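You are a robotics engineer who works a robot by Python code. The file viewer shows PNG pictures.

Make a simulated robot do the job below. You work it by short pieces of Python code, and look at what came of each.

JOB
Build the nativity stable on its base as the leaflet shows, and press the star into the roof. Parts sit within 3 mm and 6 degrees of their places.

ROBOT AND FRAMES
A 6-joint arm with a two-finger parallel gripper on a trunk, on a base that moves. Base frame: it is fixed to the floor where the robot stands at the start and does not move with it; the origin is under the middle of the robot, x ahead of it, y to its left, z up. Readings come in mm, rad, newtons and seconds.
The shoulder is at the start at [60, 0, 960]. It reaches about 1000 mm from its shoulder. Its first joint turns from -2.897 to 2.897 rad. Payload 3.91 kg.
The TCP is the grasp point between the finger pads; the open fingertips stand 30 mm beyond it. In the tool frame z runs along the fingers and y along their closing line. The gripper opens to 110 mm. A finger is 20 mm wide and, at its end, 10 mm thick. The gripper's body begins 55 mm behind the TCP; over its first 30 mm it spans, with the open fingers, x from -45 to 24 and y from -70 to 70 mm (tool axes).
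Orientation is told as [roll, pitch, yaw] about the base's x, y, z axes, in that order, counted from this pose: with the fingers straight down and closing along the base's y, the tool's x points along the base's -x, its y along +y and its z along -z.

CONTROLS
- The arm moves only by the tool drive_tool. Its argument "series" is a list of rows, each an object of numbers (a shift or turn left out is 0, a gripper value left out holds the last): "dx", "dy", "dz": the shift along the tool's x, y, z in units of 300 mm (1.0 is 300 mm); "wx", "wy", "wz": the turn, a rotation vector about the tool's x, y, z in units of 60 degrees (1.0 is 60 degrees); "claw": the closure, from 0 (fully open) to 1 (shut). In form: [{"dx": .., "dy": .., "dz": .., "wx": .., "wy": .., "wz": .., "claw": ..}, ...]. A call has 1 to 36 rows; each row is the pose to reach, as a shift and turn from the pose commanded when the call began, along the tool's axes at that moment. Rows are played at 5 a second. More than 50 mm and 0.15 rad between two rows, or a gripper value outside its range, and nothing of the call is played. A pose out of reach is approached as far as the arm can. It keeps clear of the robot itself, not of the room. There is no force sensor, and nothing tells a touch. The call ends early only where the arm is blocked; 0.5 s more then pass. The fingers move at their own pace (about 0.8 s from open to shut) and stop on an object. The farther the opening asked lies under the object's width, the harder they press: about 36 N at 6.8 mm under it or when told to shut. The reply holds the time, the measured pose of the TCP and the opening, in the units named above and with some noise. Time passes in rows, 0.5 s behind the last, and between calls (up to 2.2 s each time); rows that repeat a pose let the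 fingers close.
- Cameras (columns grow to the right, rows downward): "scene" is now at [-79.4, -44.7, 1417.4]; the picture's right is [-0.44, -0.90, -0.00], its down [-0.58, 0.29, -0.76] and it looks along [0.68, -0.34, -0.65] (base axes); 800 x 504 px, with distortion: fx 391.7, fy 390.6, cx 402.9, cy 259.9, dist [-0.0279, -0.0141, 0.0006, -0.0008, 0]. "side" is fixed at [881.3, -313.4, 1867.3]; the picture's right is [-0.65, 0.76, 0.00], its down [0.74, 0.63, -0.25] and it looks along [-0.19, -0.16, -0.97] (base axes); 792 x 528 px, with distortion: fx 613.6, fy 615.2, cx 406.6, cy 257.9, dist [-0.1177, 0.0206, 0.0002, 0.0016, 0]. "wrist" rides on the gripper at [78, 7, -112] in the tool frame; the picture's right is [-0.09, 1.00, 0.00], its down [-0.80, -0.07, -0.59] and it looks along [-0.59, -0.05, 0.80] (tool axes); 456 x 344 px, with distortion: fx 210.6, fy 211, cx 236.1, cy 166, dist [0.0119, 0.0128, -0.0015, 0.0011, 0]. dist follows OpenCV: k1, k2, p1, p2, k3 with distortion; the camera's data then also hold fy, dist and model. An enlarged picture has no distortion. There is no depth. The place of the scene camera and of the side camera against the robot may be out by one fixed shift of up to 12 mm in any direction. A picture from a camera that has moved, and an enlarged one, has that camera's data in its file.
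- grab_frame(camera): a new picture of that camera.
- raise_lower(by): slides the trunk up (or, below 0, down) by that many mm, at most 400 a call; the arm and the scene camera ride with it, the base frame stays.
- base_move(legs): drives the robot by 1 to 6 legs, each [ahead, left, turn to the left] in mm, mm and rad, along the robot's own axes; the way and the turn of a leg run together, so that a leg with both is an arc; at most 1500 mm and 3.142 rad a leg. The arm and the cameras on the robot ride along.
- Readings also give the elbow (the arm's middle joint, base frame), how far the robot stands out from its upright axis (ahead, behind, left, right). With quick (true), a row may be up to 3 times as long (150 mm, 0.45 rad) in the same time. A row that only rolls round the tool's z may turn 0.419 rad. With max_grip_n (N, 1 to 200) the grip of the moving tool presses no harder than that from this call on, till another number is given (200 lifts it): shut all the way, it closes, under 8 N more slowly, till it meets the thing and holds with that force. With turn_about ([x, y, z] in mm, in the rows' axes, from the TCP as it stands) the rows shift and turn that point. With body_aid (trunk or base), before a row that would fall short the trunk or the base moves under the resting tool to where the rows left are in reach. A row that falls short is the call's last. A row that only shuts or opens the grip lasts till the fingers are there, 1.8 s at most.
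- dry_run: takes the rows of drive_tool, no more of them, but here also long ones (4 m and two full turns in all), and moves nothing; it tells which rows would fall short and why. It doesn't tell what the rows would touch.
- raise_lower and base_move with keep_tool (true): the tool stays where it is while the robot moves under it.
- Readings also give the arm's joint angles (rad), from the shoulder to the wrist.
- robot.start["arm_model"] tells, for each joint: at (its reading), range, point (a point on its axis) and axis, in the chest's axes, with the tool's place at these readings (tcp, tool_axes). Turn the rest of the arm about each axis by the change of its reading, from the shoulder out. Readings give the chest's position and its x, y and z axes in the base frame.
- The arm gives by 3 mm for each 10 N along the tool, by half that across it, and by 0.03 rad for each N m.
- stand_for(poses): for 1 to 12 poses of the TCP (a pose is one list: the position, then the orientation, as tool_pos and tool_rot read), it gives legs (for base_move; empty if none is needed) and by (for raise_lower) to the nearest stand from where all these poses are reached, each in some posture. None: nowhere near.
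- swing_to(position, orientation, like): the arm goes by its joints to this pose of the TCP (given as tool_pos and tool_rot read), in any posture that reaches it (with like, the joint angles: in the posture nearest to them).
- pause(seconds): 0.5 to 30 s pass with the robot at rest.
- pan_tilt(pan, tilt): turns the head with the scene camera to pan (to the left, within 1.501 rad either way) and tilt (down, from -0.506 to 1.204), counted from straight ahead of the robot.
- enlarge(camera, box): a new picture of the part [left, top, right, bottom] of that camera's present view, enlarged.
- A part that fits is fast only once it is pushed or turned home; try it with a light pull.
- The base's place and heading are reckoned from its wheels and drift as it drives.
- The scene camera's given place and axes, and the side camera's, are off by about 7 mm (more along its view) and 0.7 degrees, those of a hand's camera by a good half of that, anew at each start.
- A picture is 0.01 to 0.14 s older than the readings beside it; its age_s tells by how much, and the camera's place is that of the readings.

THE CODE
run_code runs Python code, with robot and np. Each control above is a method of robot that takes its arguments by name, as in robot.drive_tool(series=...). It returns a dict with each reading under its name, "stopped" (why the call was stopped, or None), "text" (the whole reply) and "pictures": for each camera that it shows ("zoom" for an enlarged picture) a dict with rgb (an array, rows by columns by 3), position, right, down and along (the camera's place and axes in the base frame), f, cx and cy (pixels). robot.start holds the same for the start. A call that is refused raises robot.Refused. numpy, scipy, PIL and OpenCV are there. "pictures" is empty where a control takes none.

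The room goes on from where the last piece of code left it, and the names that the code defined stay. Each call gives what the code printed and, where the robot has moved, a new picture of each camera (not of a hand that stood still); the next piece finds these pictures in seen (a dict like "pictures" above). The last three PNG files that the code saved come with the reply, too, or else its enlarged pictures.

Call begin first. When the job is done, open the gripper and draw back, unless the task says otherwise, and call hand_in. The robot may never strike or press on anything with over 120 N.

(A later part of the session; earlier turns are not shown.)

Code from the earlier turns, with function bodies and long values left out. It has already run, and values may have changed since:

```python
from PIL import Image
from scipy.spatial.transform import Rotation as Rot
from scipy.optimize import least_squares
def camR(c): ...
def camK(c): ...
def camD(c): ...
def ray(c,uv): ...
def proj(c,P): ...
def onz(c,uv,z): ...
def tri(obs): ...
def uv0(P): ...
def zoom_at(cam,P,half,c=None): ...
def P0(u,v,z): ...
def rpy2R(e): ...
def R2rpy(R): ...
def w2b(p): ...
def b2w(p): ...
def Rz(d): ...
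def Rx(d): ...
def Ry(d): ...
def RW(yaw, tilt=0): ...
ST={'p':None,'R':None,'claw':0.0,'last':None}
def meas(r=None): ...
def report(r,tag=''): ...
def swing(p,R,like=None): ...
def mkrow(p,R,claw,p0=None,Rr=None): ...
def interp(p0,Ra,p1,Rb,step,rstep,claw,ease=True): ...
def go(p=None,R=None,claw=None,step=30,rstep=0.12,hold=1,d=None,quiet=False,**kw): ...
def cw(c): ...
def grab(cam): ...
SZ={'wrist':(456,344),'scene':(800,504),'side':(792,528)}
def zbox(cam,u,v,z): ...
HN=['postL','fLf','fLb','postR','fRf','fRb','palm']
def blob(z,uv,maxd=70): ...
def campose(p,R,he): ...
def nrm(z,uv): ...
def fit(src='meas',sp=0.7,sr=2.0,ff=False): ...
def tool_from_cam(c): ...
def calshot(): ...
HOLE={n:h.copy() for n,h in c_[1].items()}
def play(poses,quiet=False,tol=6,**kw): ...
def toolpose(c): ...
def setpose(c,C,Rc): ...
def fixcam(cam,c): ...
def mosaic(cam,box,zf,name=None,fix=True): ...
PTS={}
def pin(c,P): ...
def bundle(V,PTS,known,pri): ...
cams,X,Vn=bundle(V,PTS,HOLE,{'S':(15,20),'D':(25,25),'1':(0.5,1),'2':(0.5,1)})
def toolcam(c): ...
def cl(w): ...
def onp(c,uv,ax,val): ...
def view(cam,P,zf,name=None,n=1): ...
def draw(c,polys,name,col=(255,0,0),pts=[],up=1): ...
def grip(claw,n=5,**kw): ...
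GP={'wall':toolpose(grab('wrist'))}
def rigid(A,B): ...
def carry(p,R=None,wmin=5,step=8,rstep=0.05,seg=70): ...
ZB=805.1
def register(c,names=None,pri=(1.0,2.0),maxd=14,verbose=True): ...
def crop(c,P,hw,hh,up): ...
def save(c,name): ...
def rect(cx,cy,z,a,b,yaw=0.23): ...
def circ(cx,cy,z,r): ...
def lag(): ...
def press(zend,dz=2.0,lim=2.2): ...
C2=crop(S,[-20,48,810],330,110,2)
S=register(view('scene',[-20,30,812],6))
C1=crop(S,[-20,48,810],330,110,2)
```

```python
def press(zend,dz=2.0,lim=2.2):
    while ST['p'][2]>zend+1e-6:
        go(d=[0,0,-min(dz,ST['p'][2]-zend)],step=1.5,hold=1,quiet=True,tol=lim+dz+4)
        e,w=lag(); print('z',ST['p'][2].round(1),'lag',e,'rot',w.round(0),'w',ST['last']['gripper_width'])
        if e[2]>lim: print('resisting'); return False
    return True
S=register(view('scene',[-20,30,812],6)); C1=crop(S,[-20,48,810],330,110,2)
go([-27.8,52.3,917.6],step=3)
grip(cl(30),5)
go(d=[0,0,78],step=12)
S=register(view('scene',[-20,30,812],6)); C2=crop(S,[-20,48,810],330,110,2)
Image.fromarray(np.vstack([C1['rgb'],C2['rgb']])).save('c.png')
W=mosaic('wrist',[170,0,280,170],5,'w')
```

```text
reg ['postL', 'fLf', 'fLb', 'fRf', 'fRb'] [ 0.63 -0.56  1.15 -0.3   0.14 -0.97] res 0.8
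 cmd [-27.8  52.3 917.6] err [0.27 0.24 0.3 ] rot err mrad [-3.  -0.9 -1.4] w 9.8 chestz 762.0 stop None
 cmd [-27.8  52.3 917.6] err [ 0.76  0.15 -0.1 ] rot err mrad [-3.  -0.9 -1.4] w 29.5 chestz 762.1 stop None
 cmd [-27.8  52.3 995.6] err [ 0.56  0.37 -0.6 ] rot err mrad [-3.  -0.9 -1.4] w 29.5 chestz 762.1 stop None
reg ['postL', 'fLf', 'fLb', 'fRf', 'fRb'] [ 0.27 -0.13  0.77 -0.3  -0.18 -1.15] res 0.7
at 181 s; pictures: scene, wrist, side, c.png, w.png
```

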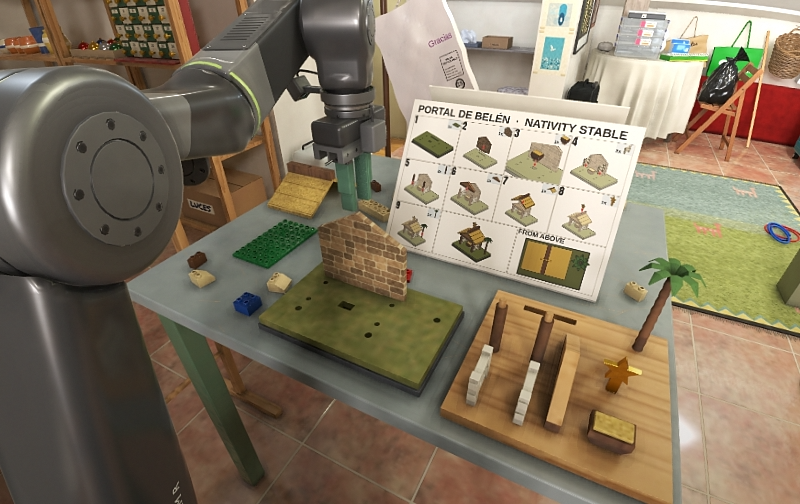

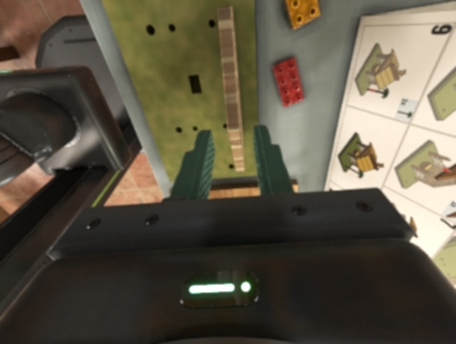

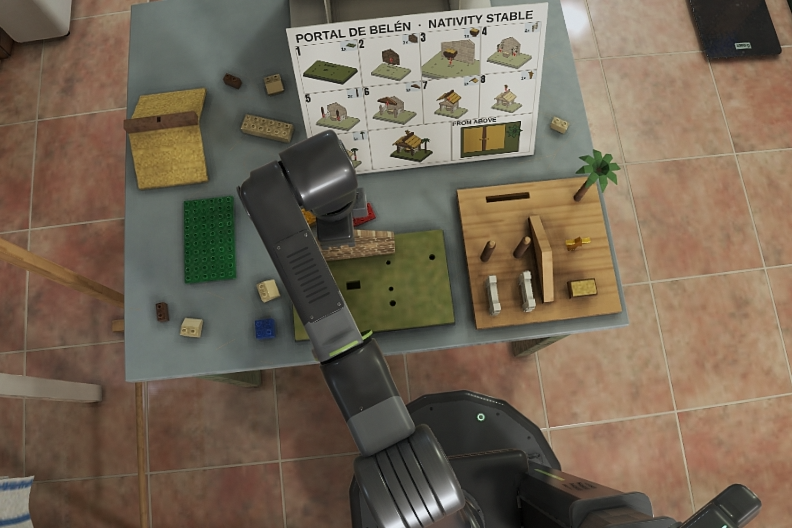

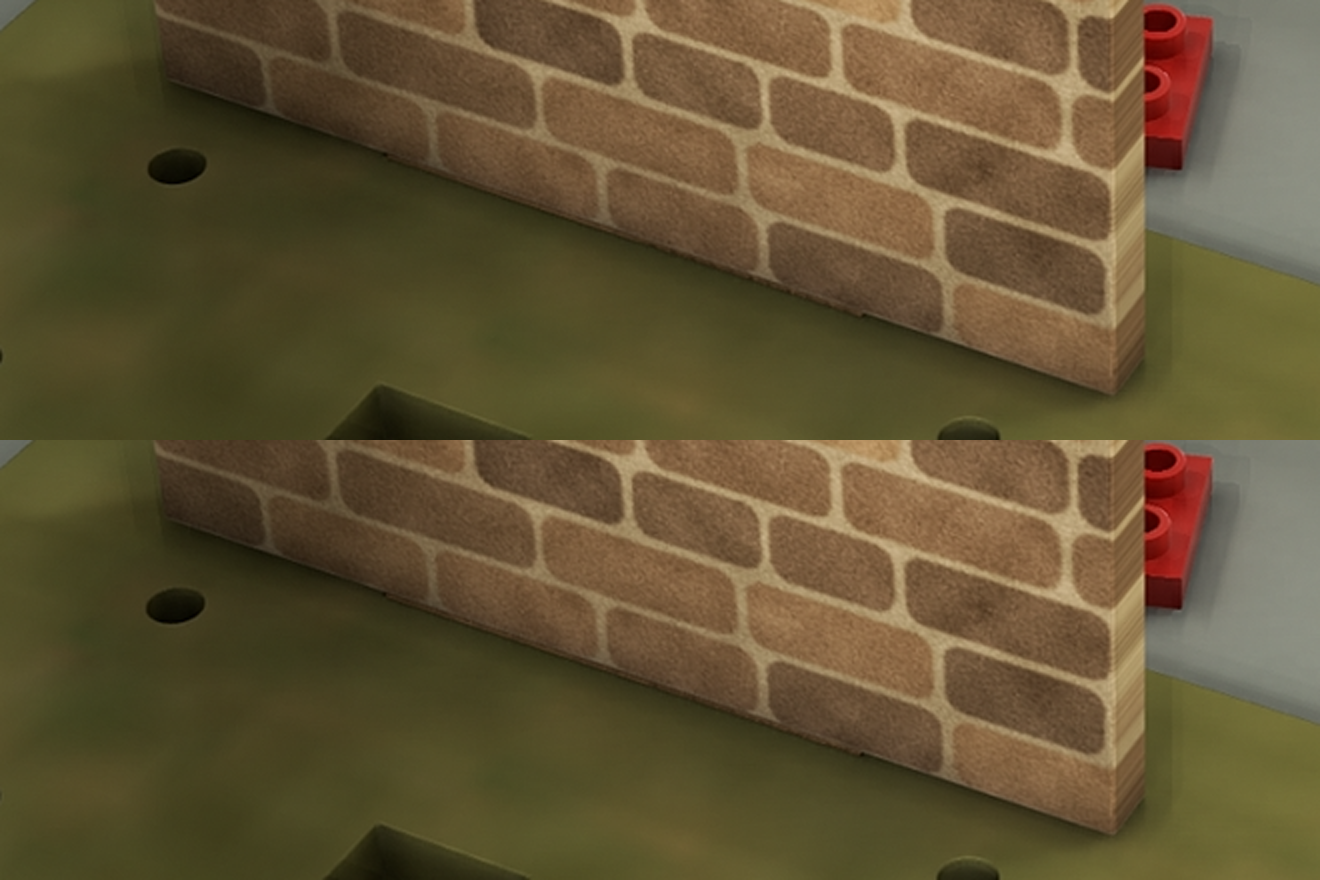

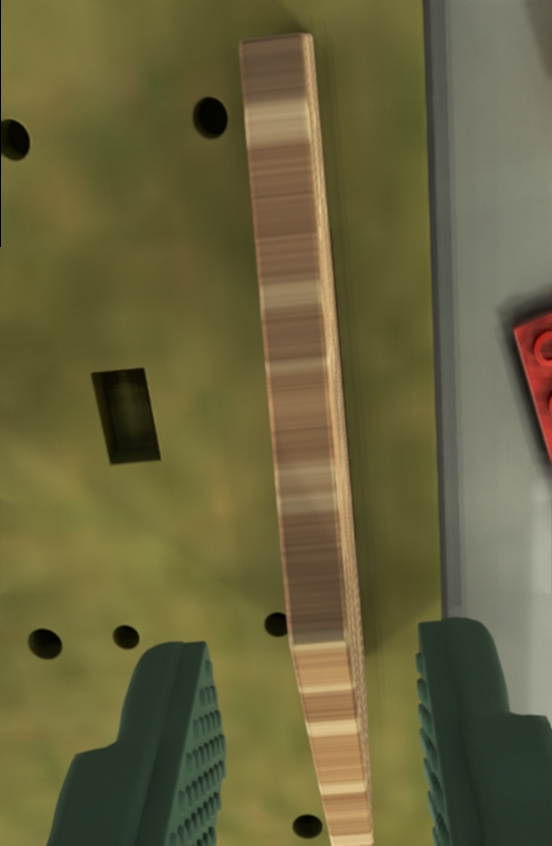

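```python
go([20,-40,1005],step=25)
go([200,-70,980],RW(90,20),claw=cl(62),step=30)
Rg=RW(90.2,20); ax=-Rg[:,2]; print(ax)
Pg=np.array([373.2,-55.8-5.7,798+39.6])
go([373.2,-100,950],Rg,step=30)
go(Pg+ax*45,step=15,hold=3)
W=mosaic('wrist',[160,70,310,200],5,'w')
S=view('scene',[373,-55,820],6,'s')
```

```text
cmd [  20.  -40. 1005.] err [ 1.89 -1.8  -0.8 ] rot err mrad [-3.   1.1  0.6] w 29.5 chestz 762.1 stop None
 cmd [200. -70. 980.] err [ 0.88 -0.55 -0.2 ] rot err mrad [-3.1  0.9 -0.4] w 61.6 chestz 760.8 stop None
[ 0.   -0.34  0.94]
 cmd [ 373.2 -100.   950. ] err [-0.42  0.24  0.2 ] rot err mrad [-3.1  2.8 -1.2] w 61.6 chestz 760.8 stop None
 cmd [373.25 -76.89 879.89] err [-0.73 -0.01 -0.69] rot err mrad [-3.1  2.8 -3.2] w 61.6 chestz 760.8 stop None
at 192 s; pictures: scene, wrist, side, w.png, s.png
```

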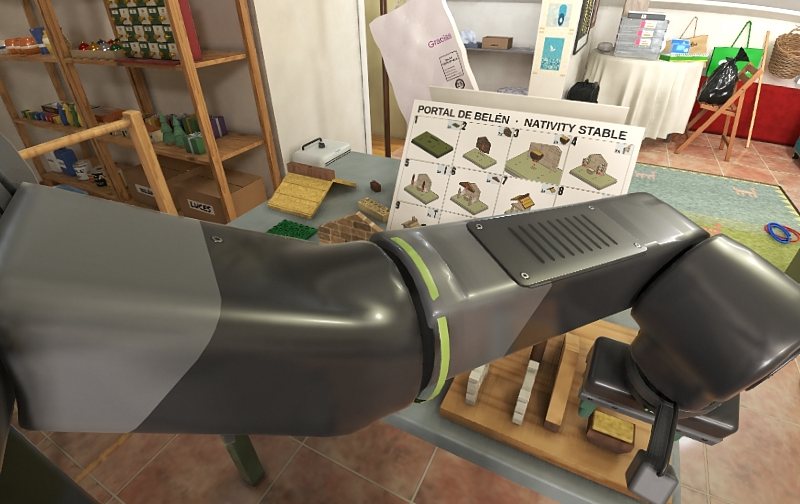

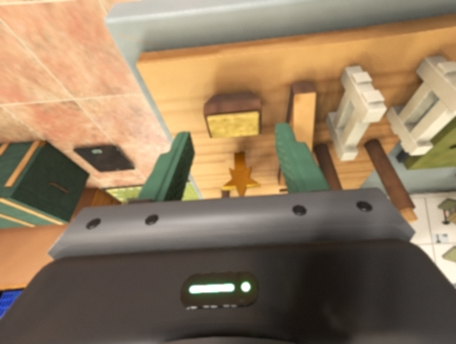

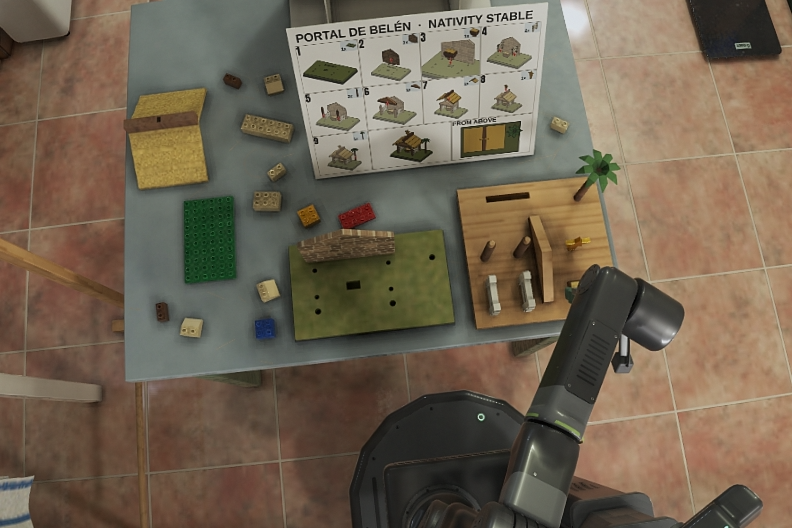

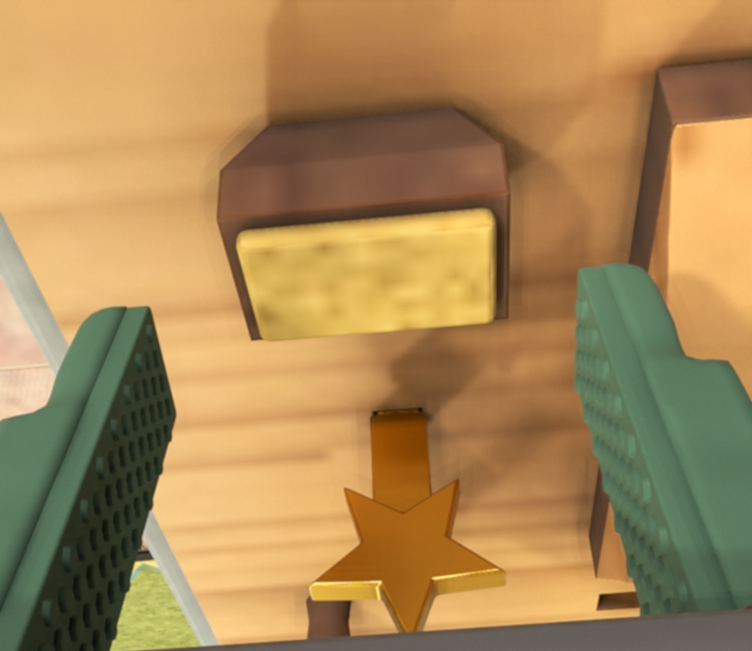

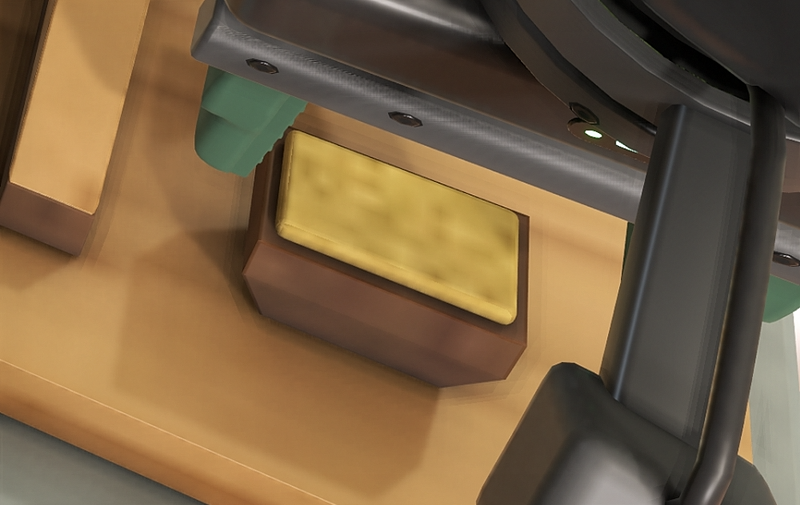

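```python
MG={}
for n,a,b in [('FTR',(218,219),(526,346)),('FTL',(510,190),(258,240)),('FMR',(221,171),(505,379)),('FML',(504,143),(243,277)),('FBR',(270,126),(441,388)),('FBL',(452,107),(262,315)),('BTR',(250,340),(530,216))]:
    MG[n],e=tri([(W,a),(S,b)]); print(n,MG[n],e, onz(W,a,{'T':826.5,'M':815,'B':798}[n[1]]))
print(onz(W,(508,317),826.5))
print('star',[onz(W,uv,798).round(1) for uv in [(371,411),(423,407)]])
```

```text
FTR [399.05 -61.46 814.16] [0.3, 0.3] [395.82 -72.56 826.5 ]
FTL [348.3  -68.65 822.43] [0.7, 0.7] [348.62 -73.11 826.5 ]
FMR [399.06 -61.72 801.88] [0.4, 0.4] [395.87 -72.71 815.  ]
FML [348.29 -71.26 813.31] [0.4, 0.4] [348.42 -73.09 815.  ]
FBR [389.26 -65.97 796.41] [0.6, 0.6] [388.8  -67.88 798.  ]
FBL [355.85 -65.38 795.22] [0.6, 0.6] [355.93 -68.27 798.  ]
BTR [398.34 -33.27 817.65] [0.0, 0.0] [396.17 -43.08 826.5 ]
[348.51 -43.42 826.5 ]
star [array([378.5,  18. , 798. ]), array([365.6,  18.1, 798. ])]
at 192 s; pictures: none, as the robot has not moved
```

```python
for n,uv in [('mFR',(218,219)),('mFL',(510,190)),('mBR',(250,340)),('mBL',(508,317))]:
    print(n,tri([(W,uv)]+[(Vn[k],p) for k,p in PTS[n].items() if k!='S']))
W3=mosaic('wrist',[110,0,456,200],3,'w')
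```

```text
mFR (array([397.03, -70.67, 825.49]), [1.1, 0.9, 0.6])
mFL (array([349.24, -70.49, 825.09]), [1.4, 0.9, 1.3])
mBR (array([397.13, -41.52, 825.69]), [0.8, 0.4, 0.5])
mBL (array([349.38, -41.14, 825.38]), [1.3, 0.1, 0.1, 1.2])
at 192 s; pictures: w.png
```

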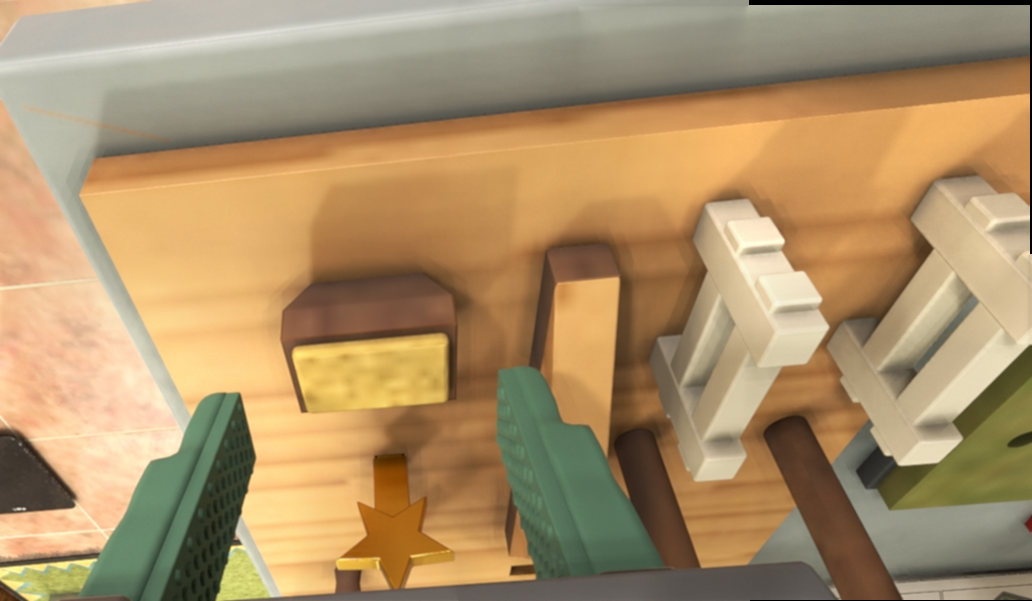

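```python
Pg=np.array([372.9,-62,836.5])
go(Pg,claw=cl(60),step=8,hold=2)
grip(cl(53),3)
grip(1.0,6)
GP['manger']=toolpose(grab('wrist')); print(GP['manger'][0])
W0=mosaic('wrist',[190,100,280,200],6,'w0')
go(d=[0,0,14],step=3,hold=0)
go(d=[0,0,16],step=6,hold=2)
W=mosaic('wrist',[190,100,280,200],6,'w')
```

```text
cmd [372.9 -62.  836.5] err [ 0.63 -0.29  0.4 ] rot err mrad [-1.1 -3.8 -3.6] w 59.5 chestz 760.8 stop None
 cmd [372.9 -62.  836.5] err [ 1.32 -0.74  0.3 ] rot err mrad [-1.1 -1.9 -2.9] w 52.5 chestz 760.8 stop None
 cmd [372.9 -62.  836.5] err [ 0.65  0.42 -0.6 ] rot err mrad [-6.1  2.8 -2.2] w 46.8 chestz 760.8 stop None
[372.9  -62.25 836.19]
 cmd [372.9 -62.  850.5] err [-0.63  0.18 -0.5 ] rot err mrad [-6.1  0.9 -2.9] w 46.8 chestz 760.8 stop None
 cmd [372.9 -62.  866.5] err [ 0.35  0.   -1.1 ] rot err mrad [-6.1  2.8 -2.2] w 46.8 chestz 760.8 stop None
at 200 s; pictures: scene, wrist, side, w0.png, w.png
```

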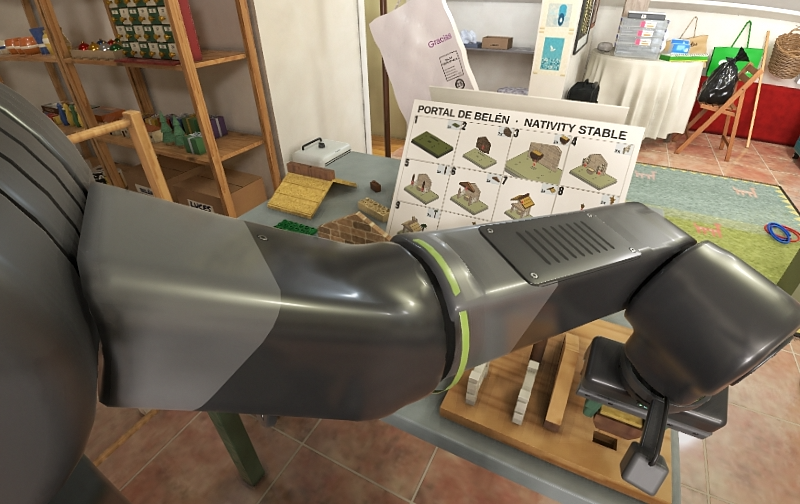

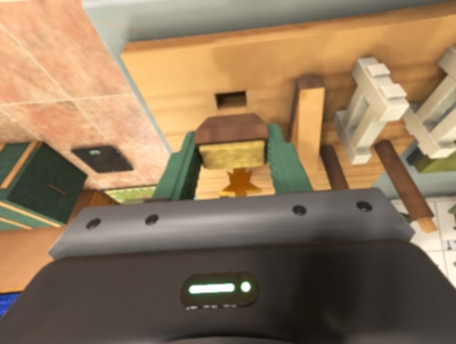

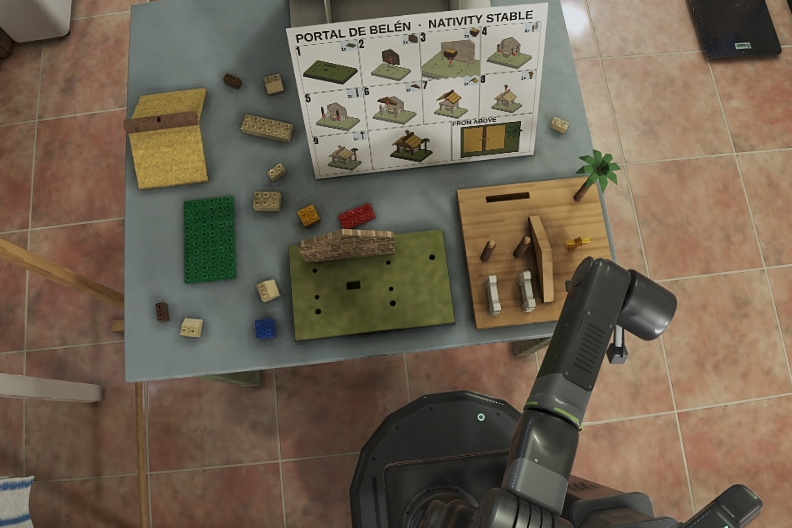

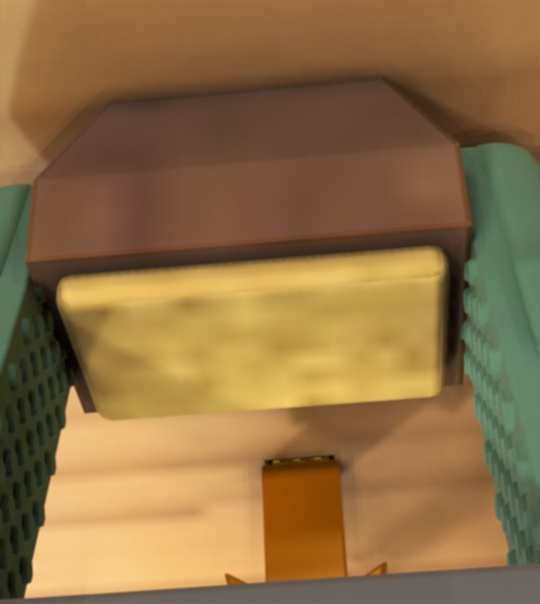

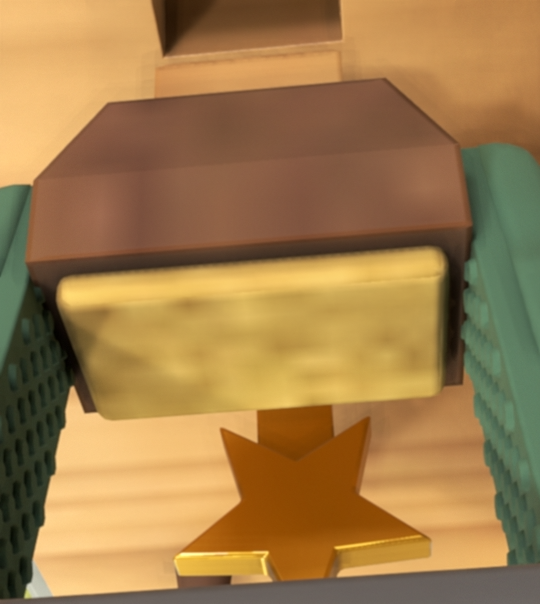

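```python
Wt=mosaic('wrist',[200,80,265,125],6,'w0')
carry([372.9,-62,925],wmin=40,step=12)
carry([130,-62,925],wmin=40,step=14,seg=130)
carry([-27.4,-35,880],wmin=40,step=14,seg=130)
carry([-27.4,-8.6,870],wmin=40,step=8)
go([-27.4,-8.6,857.5],step=4,hold=3)
W=mosaic('wrist',[190,80,280,170],6,'w')
S=register(view('scene',[-20,0,812],6)); save(S,'s')
```

```text
cmd [372.9 -62.  925. ] err [-0.43 -0.18  0.5 ] rot err mrad [-6.1  2.8 -2.2] w 46.8 chestz 760.8 stop None
 cmd [130. -62. 925.] err [-0.04  0.93  0.3 ] rot err mrad [-6.1  0.9 -0.9] w 46.8 chestz 760.8 stop None
 cmd [-27.4 -35.  880. ] err [-0.3 -0.4  0.3] rot err mrad [-6.1  0.9 -0.9] w 46.8 chestz 760.8 stop None
 cmd [-27.4  -8.6 870. ] err [0.11 1.06 0.9 ] rot err mrad [-6.1  0.9 -0.9] w 46.8 chestz 760.8 stop None
 cmd [-27.4  -8.6 857.5] err [ 0.78 -2.   -1.1 ] rot err mrad [-6.1  0.9 -0.9] w 46.8 chestz 760.8 stop None
reg ['postL', 'fLf', 'postR', 'fRf', 'fRb'] [ 0.16 -0.38  0.2   0.09  0.5  -1.2 ] res 0.5
at 216 s; pictures: scene, wrist, side, w0.png, w.png, s.png
```

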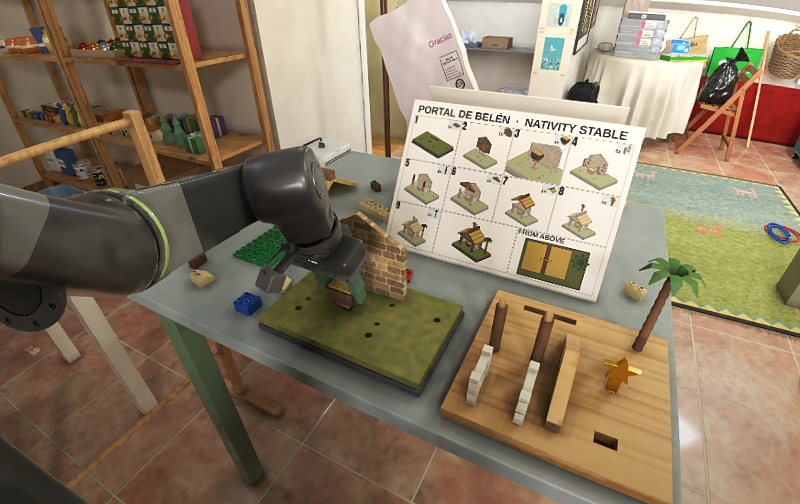

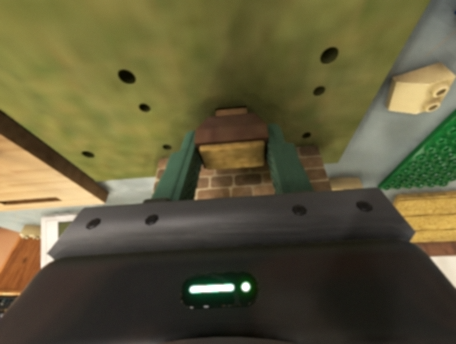

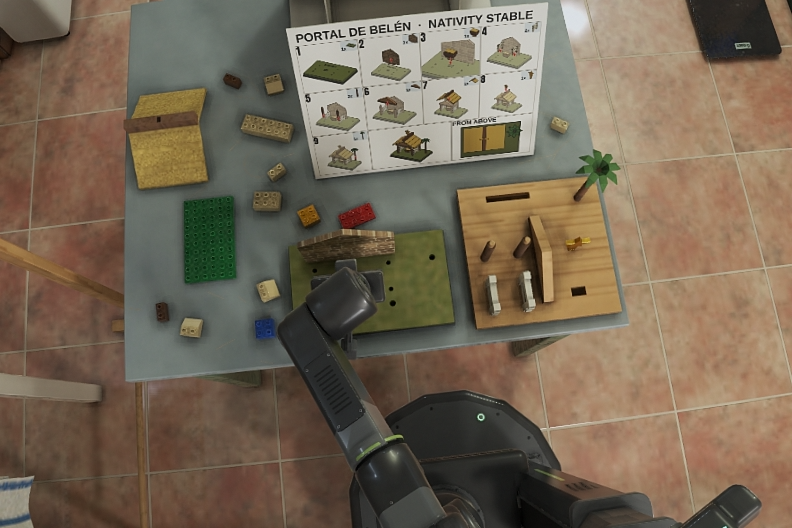

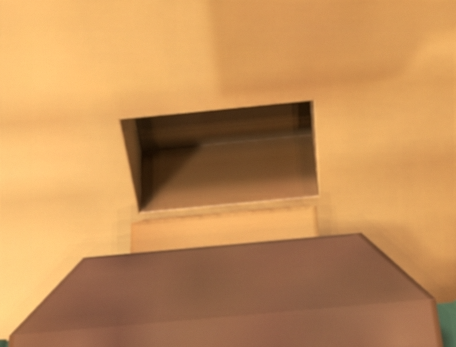

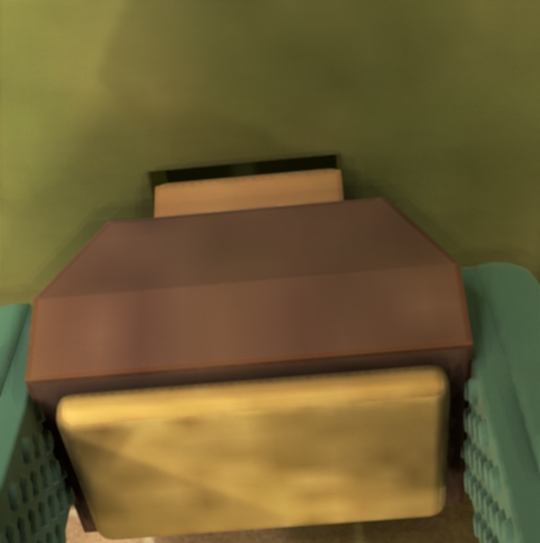

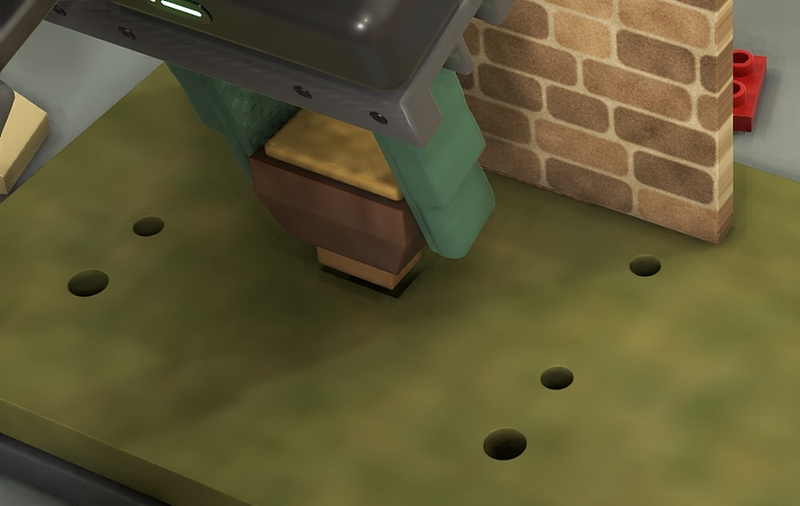

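```python
FREE=list(HN)
def camreg(cam,names=None,verbose=True):
    c=fixcam(cam,grab(cam)); Wd,H=SZ[cam]; obs=[]
    for n in (names or FREE):
        u,v=proj(c,HOLE[n])[0]
        if not(12<u<Wd-12 and 10<v<(192 if cam=='wrist' else H-10)): continue
        z=setpose(zbox(cam,u,v,6),c['position'],camR(c)); b=blob(z,pin(z,HOLE[n]),22)
        if b: obs.append((n,z,np.array(b[1][0])))
    Rc=camR(c); pri=(0.5,1.0) if cam=='wrist' else (1.0,1.5)
    def mk(x): return c['position']+x[:3],Rc@Rot.from_rotvec(x[3:]/1000).as_matrix().T
    def res(x):
        return np.r_[np.concatenate([(pin(setpose(z,*mk(x)),HOLE[n])-uv)/0.4 for n,z,uv in obs]+[np.zeros(1)]),x/np.repeat(pri,3)]
    s=least_squares(res,np.zeros(6),loss='soft_l1')
    if verbose: print('reg',cam,[o[0] for o in obs],s.x.round(2),'res',np.abs(s.fun[:-6]).max().round(1))
    return mk(s.x)
def look2(P,hw=110,hh=80,upw=3,ups=5,name='c',names=None):
    out=[]
    for cam,up,k in (('wrist',upw,1),('scene',ups,upw/ups)):
        ps=camreg(cam,names); z=setpose(view(cam,P,6),*ps); out.append(crop(z,P,int(hw*k),int(hh*k),up))
    for c,s in zip(out,'ws'): save(c,name+s)
    return out
CW,CS=look2([-27.4,-6,808],130,80,3,5)
```

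```text
reg wrist ['fLf', 'fLb', 'postR', 'fRf', 'fRb', 'palm'] [-0.84  1.22 -0.02  1.07  1.88 -2.08] res 1.4
reg scene ['postL', 'fLf', 'postR', 'fRf', 'fRb', 'palm'] [ 0.38 -0.52  0.27  0.14  0.54 -1.01] res 1.6
at 216 s; pictures: cw.png, cs.png
```

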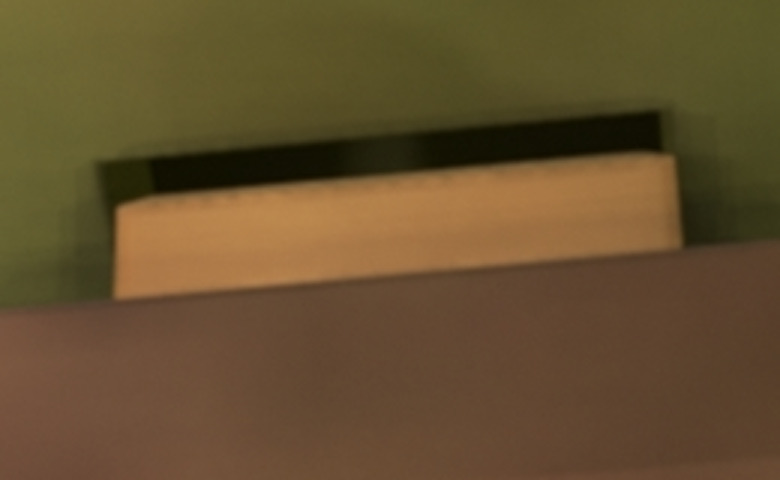

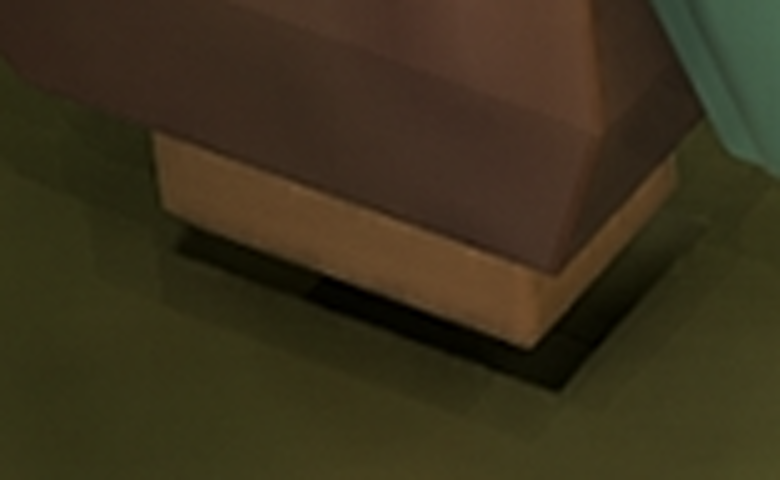

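```python
print('hole',tri([(CW,(97,163)),(CS,(560,394))]),tri([(CW,(660,109)),(CS,(172,253))]))
print('hole W',onz(CW,(97,163),ZB),onz(CW,(660,109),ZB),'S',onz(CS,(560,394),ZB),onz(CS,(172,253),ZB))
print('peg',tri([(CW,(116,208)),(CS,(533,346))]),tri([(CW,(675,155)),(CS,(162,206))]))
```

```text
hole (array([-14.81,  -9.45, 805.09]), [0.1, 0.1]) (array([-39.48, -10.2 , 805.76]), [0.1, 0.1])
hole W [-14.8   -9.38 805.1 ] [-39.49  -9.53 805.1 ] S [-14.78  -9.55 805.1 ] [-39.92  -9.75 805.1 ]
peg (array([-15.8 , -10.  , 808.66]), [0.1, 0.1]) (array([-39.93, -10.02, 808.73]), [0.0, 0.0])
at 216 s; pictures: none, as the robot has not moved
```

```python
go(d=[0.7,0.75,0],step=1,hold=2)
press(841,dz=2,lim=2.5)
S=view('scene',[-20,0,812],6,'s')
```

```text
cmd [-26.7   -7.85 857.5 ] err [ 0.12  0.29 -0.6 ] rot err mrad [-6.1  0.9 -0.9] w 46.8 chestz 760.8 stop None
z 855.5 lag [0.12 0.4  0.03] rot [-5.  2. -1.] w 46.8
z 853.5 lag [-0.03  0.18  0.16] rot [-6.  2. -1.] w 46.8
z 851.5 lag [ 0.35  1.41 -0.49] rot [-7.  1. -1.] w 46.8
z 849.5 lag [-0.47 -0.66  0.41] rot [-5.  3. -2.] w 46.8
z 847.5 lag [ 0.37  0.04 -0.17] rot [-5.  4. -2.] w 46.8
z 845.5 lag [ 0.13 -0.48 -0.22] rot [-5.  4. -2.] w 46.8
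z 843.5 lag [ 0.28 -0.21  0.12] rot [-5.  3. -2.] w 46.8
z 841.5 lag [-0.45 -0.53  2.24] rot [-1. -1. -0.] w 46.8
z 841.0 lag [-0.43 -0.59  2.77] rot [ 0. -1. -1.] w 46.8
resisting
at 224 s; pictures: scene, wrist, side, s.png
```

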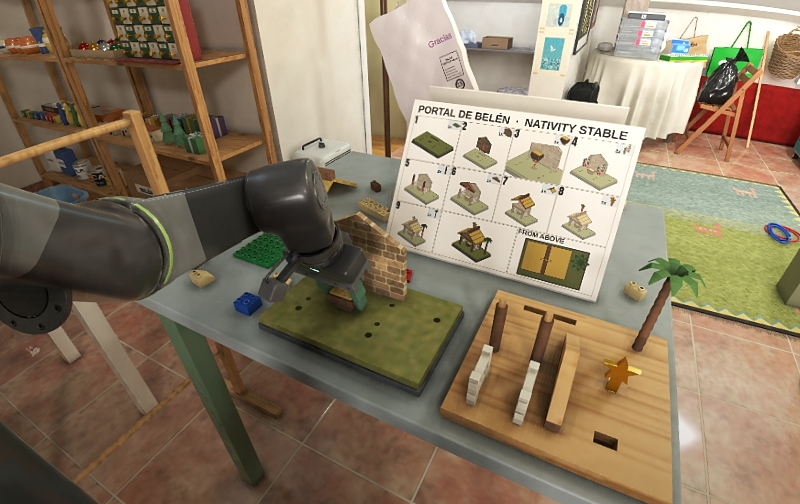

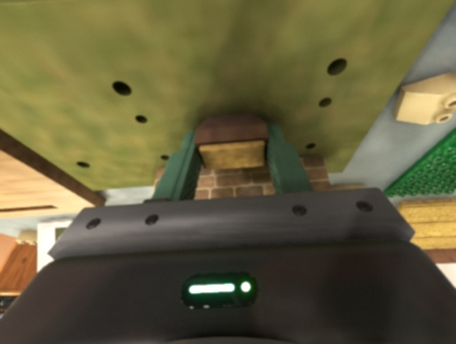

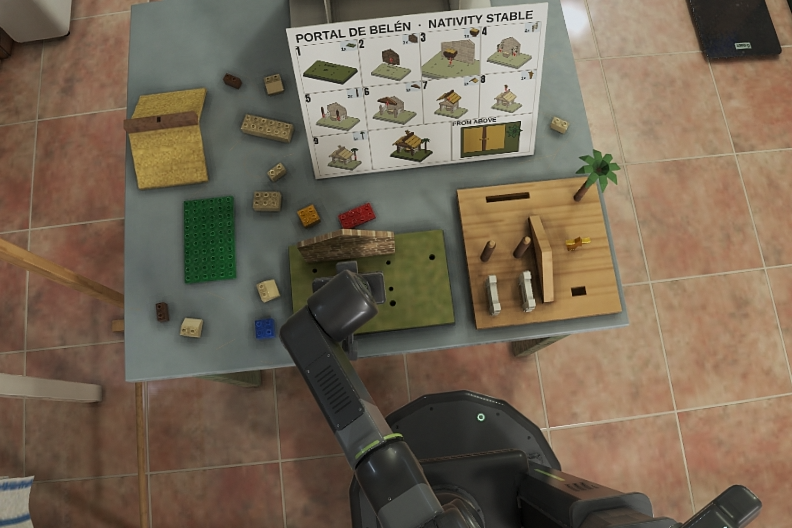

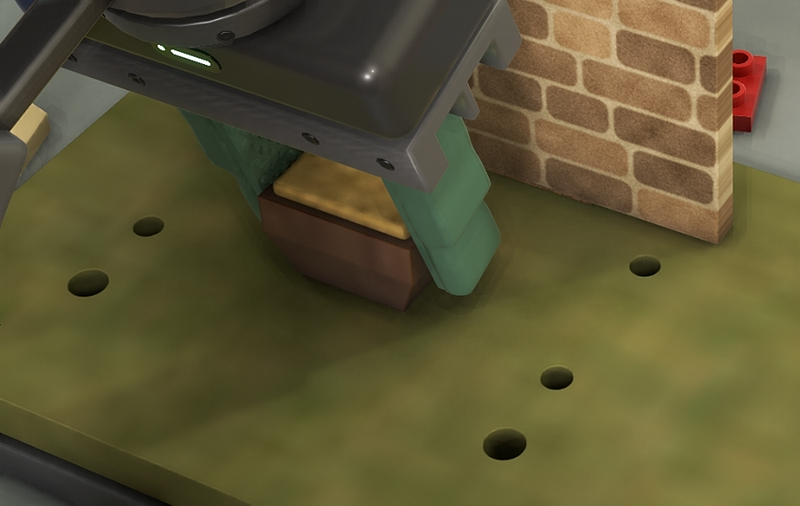

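```python
go(d=[0,0,2.4],step=2)
grip(cl(62),4)
go(d=-ST['R'][:,2]*60,step=12)
go([-27,-70,930],step=20)
S=view('scene',[-20,0,822],6,'s')
Rg=RW(90.2,15); ax=-Rg[:,2]
Pg=np.array([213.1,-51.2-3,841])
go([213.1,-80,935],Rg,claw=cl(30),step=35)
go(Pg+ax*48,step=15,hold=3)
W=mosaic('wrist',[195,70,275,190],6,'w')
```

```text
cmd [-26.7   -7.85 843.4 ] err [ 0.31 -0.36  0.1 ] rot err mrad [-2.1  1.9 -0.5] w 46.8 chestz 761.9 stop None
 cmd [-26.7   -7.85 843.4 ] err [-0.57 -1.03  0.4 ] rot err mrad [-4.1  1.9 -0.5] w 61.7 chestz 762.0 stop None
 cmd [-26.63 -28.37 899.78] err [ 1.05 -0.95  0.52] rot err mrad [-4.1  1.9 -0.5] w 61.7 chestz 762.0 stop None
 cmd [-27. -70. 930.] err [-0.92 -2.26  1.5 ] rot err mrad [-4.1  1.9 -0.5] w 61.7 chestz 762.0 stop None
 cmd [213.1 -80.  935. ] err [ 0.95 -0.42  0.3 ] rot err mrad [ 1.2  1.9 -3.7] w 29.7 chestz 760.8 stop None
 cmd [213.14 -66.62 887.36] err [ 2.   -0.75 -0.56] rot err mrad [-0.8  1.9 -3.7] w 29.7 chestz 760.8 stop None
at 235 s; pictures: scene, wrist, side, s.png, w.png
```

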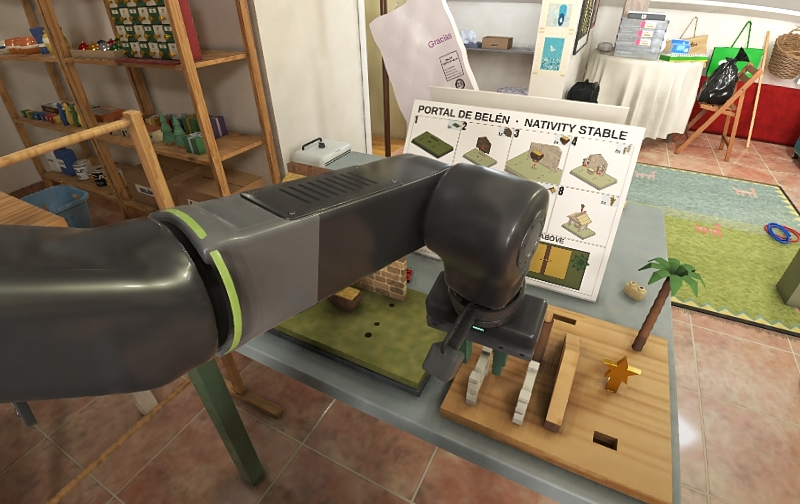

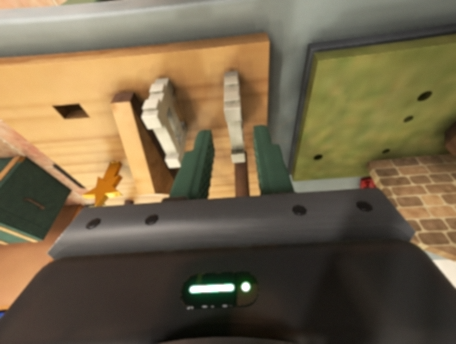

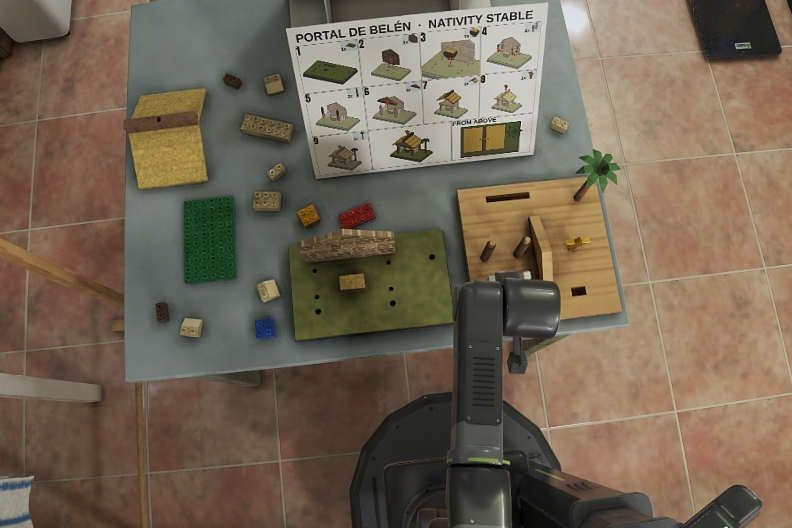

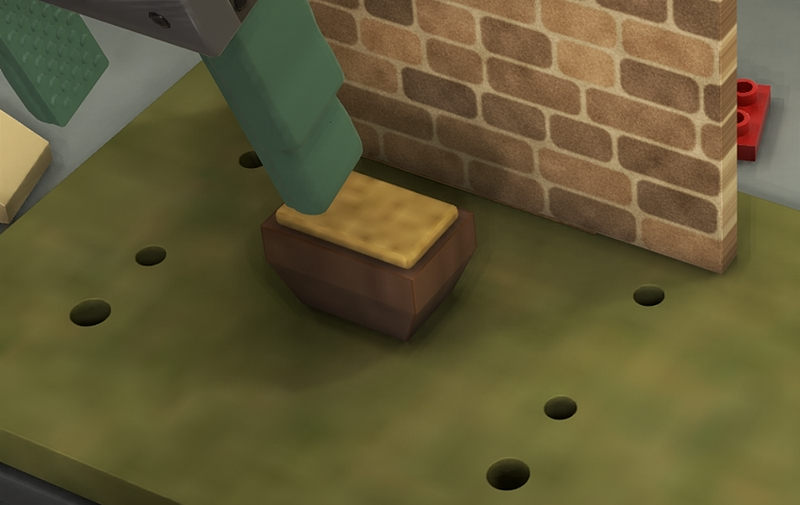

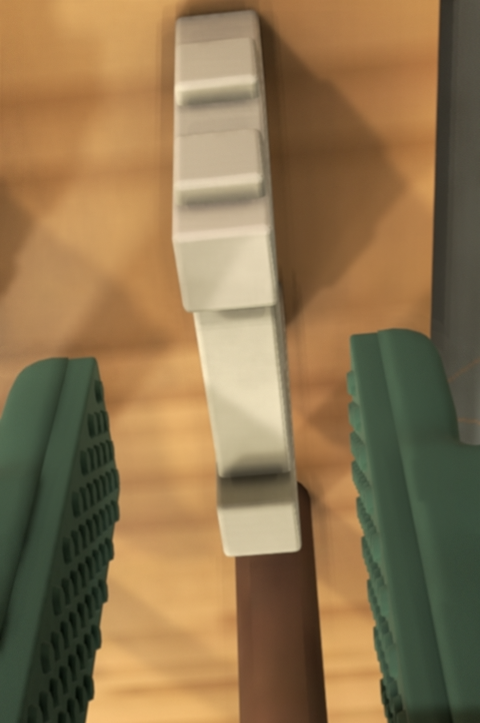

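```python
print(W['tool'][0]-ST['p'],[onz(W,uv,849.5).round(1) for uv in [(174,236),(272,230),(184,310),(276,305),(218,510),(296,505),(223,556),(301,551)]])
go(Pg,claw=cl(26),step=8,hold=2)
grip(cl(16),3)
grip(1.0,6)
GP['f1']=toolpose(grab('wrist')); print(GP['f1'][0])
W0=mosaic('wrist',[200,90,270,200],6,'w0')
go(d=[0,0,14],step=3,hold=0)
go(d=[0,0,16],step=6,hold=2)
W=mosaic('wrist',[200,70,270,200],6,'w')
```

```text
[ 1.12 -0.71 -1.02] [array([218.4, -81.6, 849.5]), array([206.8, -81.2, 849.5]), array([218.6, -70.5, 849.5]), array([207.1, -70. , 849.5]), array([218.3, -32.8, 849.5]), array([206.7, -32.6, 849.5]), array([218.7, -22.1, 849.5]), array([206.6, -21.9, 849.5])]
 cmd [213.1 -54.2 841. ] err [-0.49 -0.77 -2.3 ] rot err mrad [-1.8  3.9 -2.2] w 25.7 chestz 760.8 stop None
 cmd [213.1 -54.2 841. ] err [-0.69 -0.41 -1.9 ] rot err mrad [-1.8  3.9 -2.2] w 15.7 chestz 760.8 stop None
 cmd [213.1 -54.2 841. ] err [-0.79 -1.04 -2.6 ] rot err mrad [ 0.2 -1.9 -2.7] w 9.8 chestz 760.8 stop None
[211.99 -54.46 838.76]
 cmd [213.1 -54.2 855. ] err [0.53 0.33 0.  ] rot err mrad [ 0.2 -1.9 -2.7] w 9.8 chestz 760.8 stop None
 cmd [213.1 -54.2 871. ] err [ 0.22 -0.51  0.  ] rot err mrad [-1.8 -1.9 -2.7] w 9.8 chestz 760.8 stop None
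at 243 s; pictures: scene, wrist, side, w0.png, w.png
```

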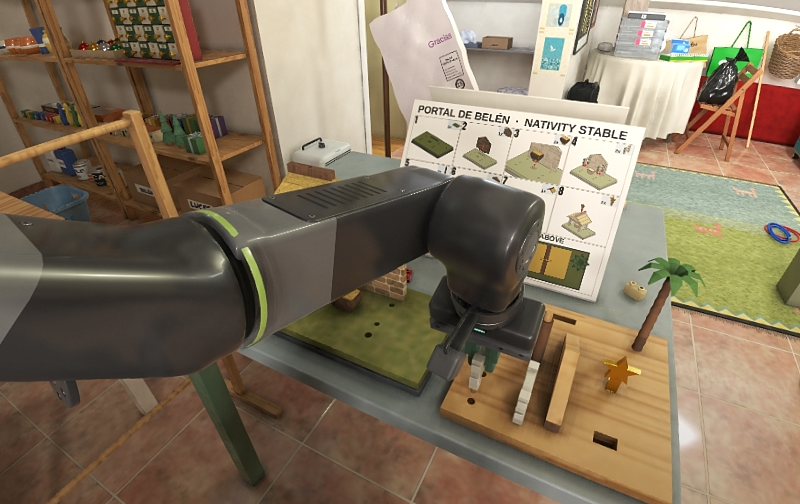

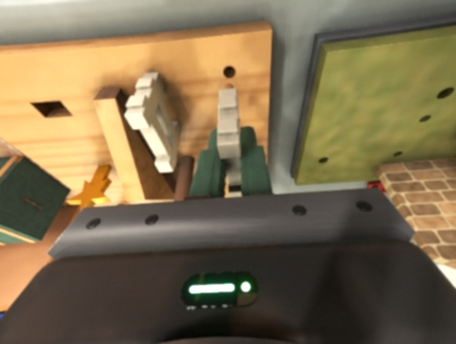

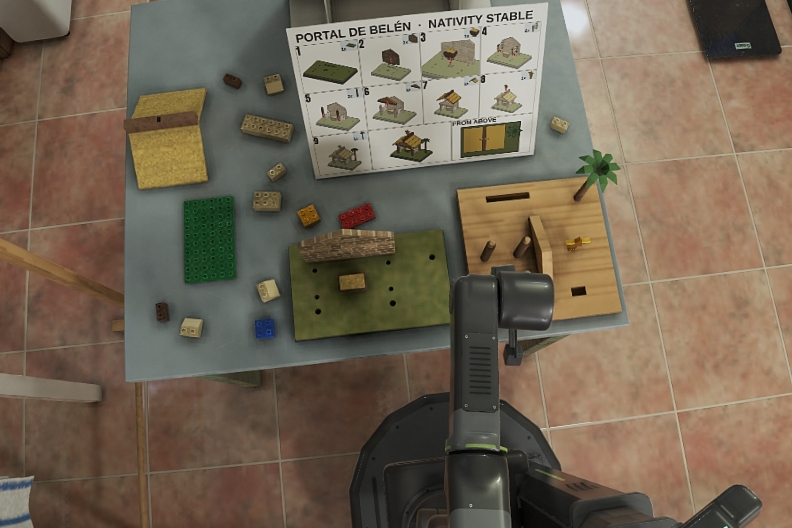

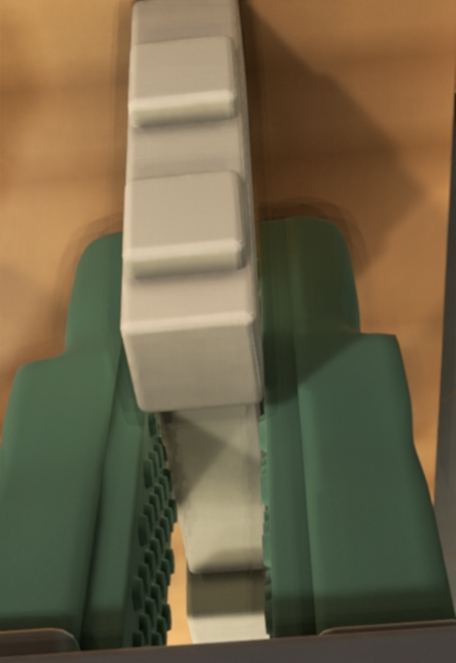

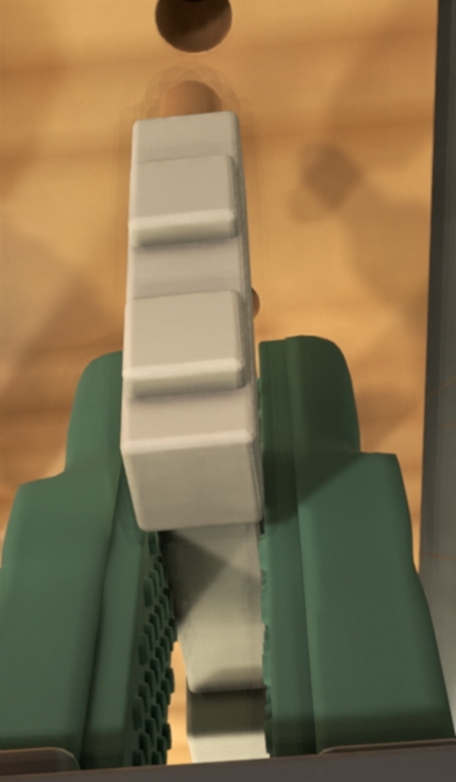

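```python
carry([213.1,-56,898],wmin=7,step=10)
carry([-93.6,-50,898],wmin=7,step=14,seg=160)
carry([-93.6,4.4,875],wmin=7,step=8)
go([-93.6,4.4,861.5],step=4,hold=3)
CW,_=look2([-93.5,-16.7,808],60,60,6,8)
S=setpose(view('scene',[-93.5,7,812],6),*camreg('scene')); CS=crop(S,[-93.5,7,812],110,85,5); save(CS,'cs')
```

```text
cmd [213.1 -56.  898. ] err [-0.15  0.66 -0.6 ] rot err mrad [ 0.2 -1.9 -2.7] w 9.8 chestz 760.8 stop None
 cmd [-93.6 -50.  898. ] err [-1.06 -0.4   0.4 ] rot err mrad [ 0.2 -1.9 -2.7] w 9.8 chestz 760.8 stop None
 cmd [-93.6   4.4 875. ] err [-0.39 -1.12 -1.  ] rot err mrad [ 0.2 -1.9 -2.7] w 9.8 chestz 760.7 stop None
 cmd [-93.6   4.4 861.5] err [-0.03 -0.92  0.5 ] rot err mrad [ 0.2 -1.9 -2.7] w 9.8 chestz 760.7 stop None
reg wrist ['postL', 'fRf', 'fRb', 'palm'] [-0.16  0.39 -0.27  0.29 -0.07 -0.68] res 1.2
reg scene ['postL', 'postR', 'fRf', 'fRb', 'palm'] [ 0.23 -0.3   0.23  0.13  0.24 -0.56] res 1.6
reg scene ['postL', 'postR', 'fRf', 'fRb', 'palm'] [ 0.21 -0.3   0.22  0.14  0.25 -0.6 ] res 1.5
at 256 s; pictures: scene, wrist, side, cw.png, cs.png
```

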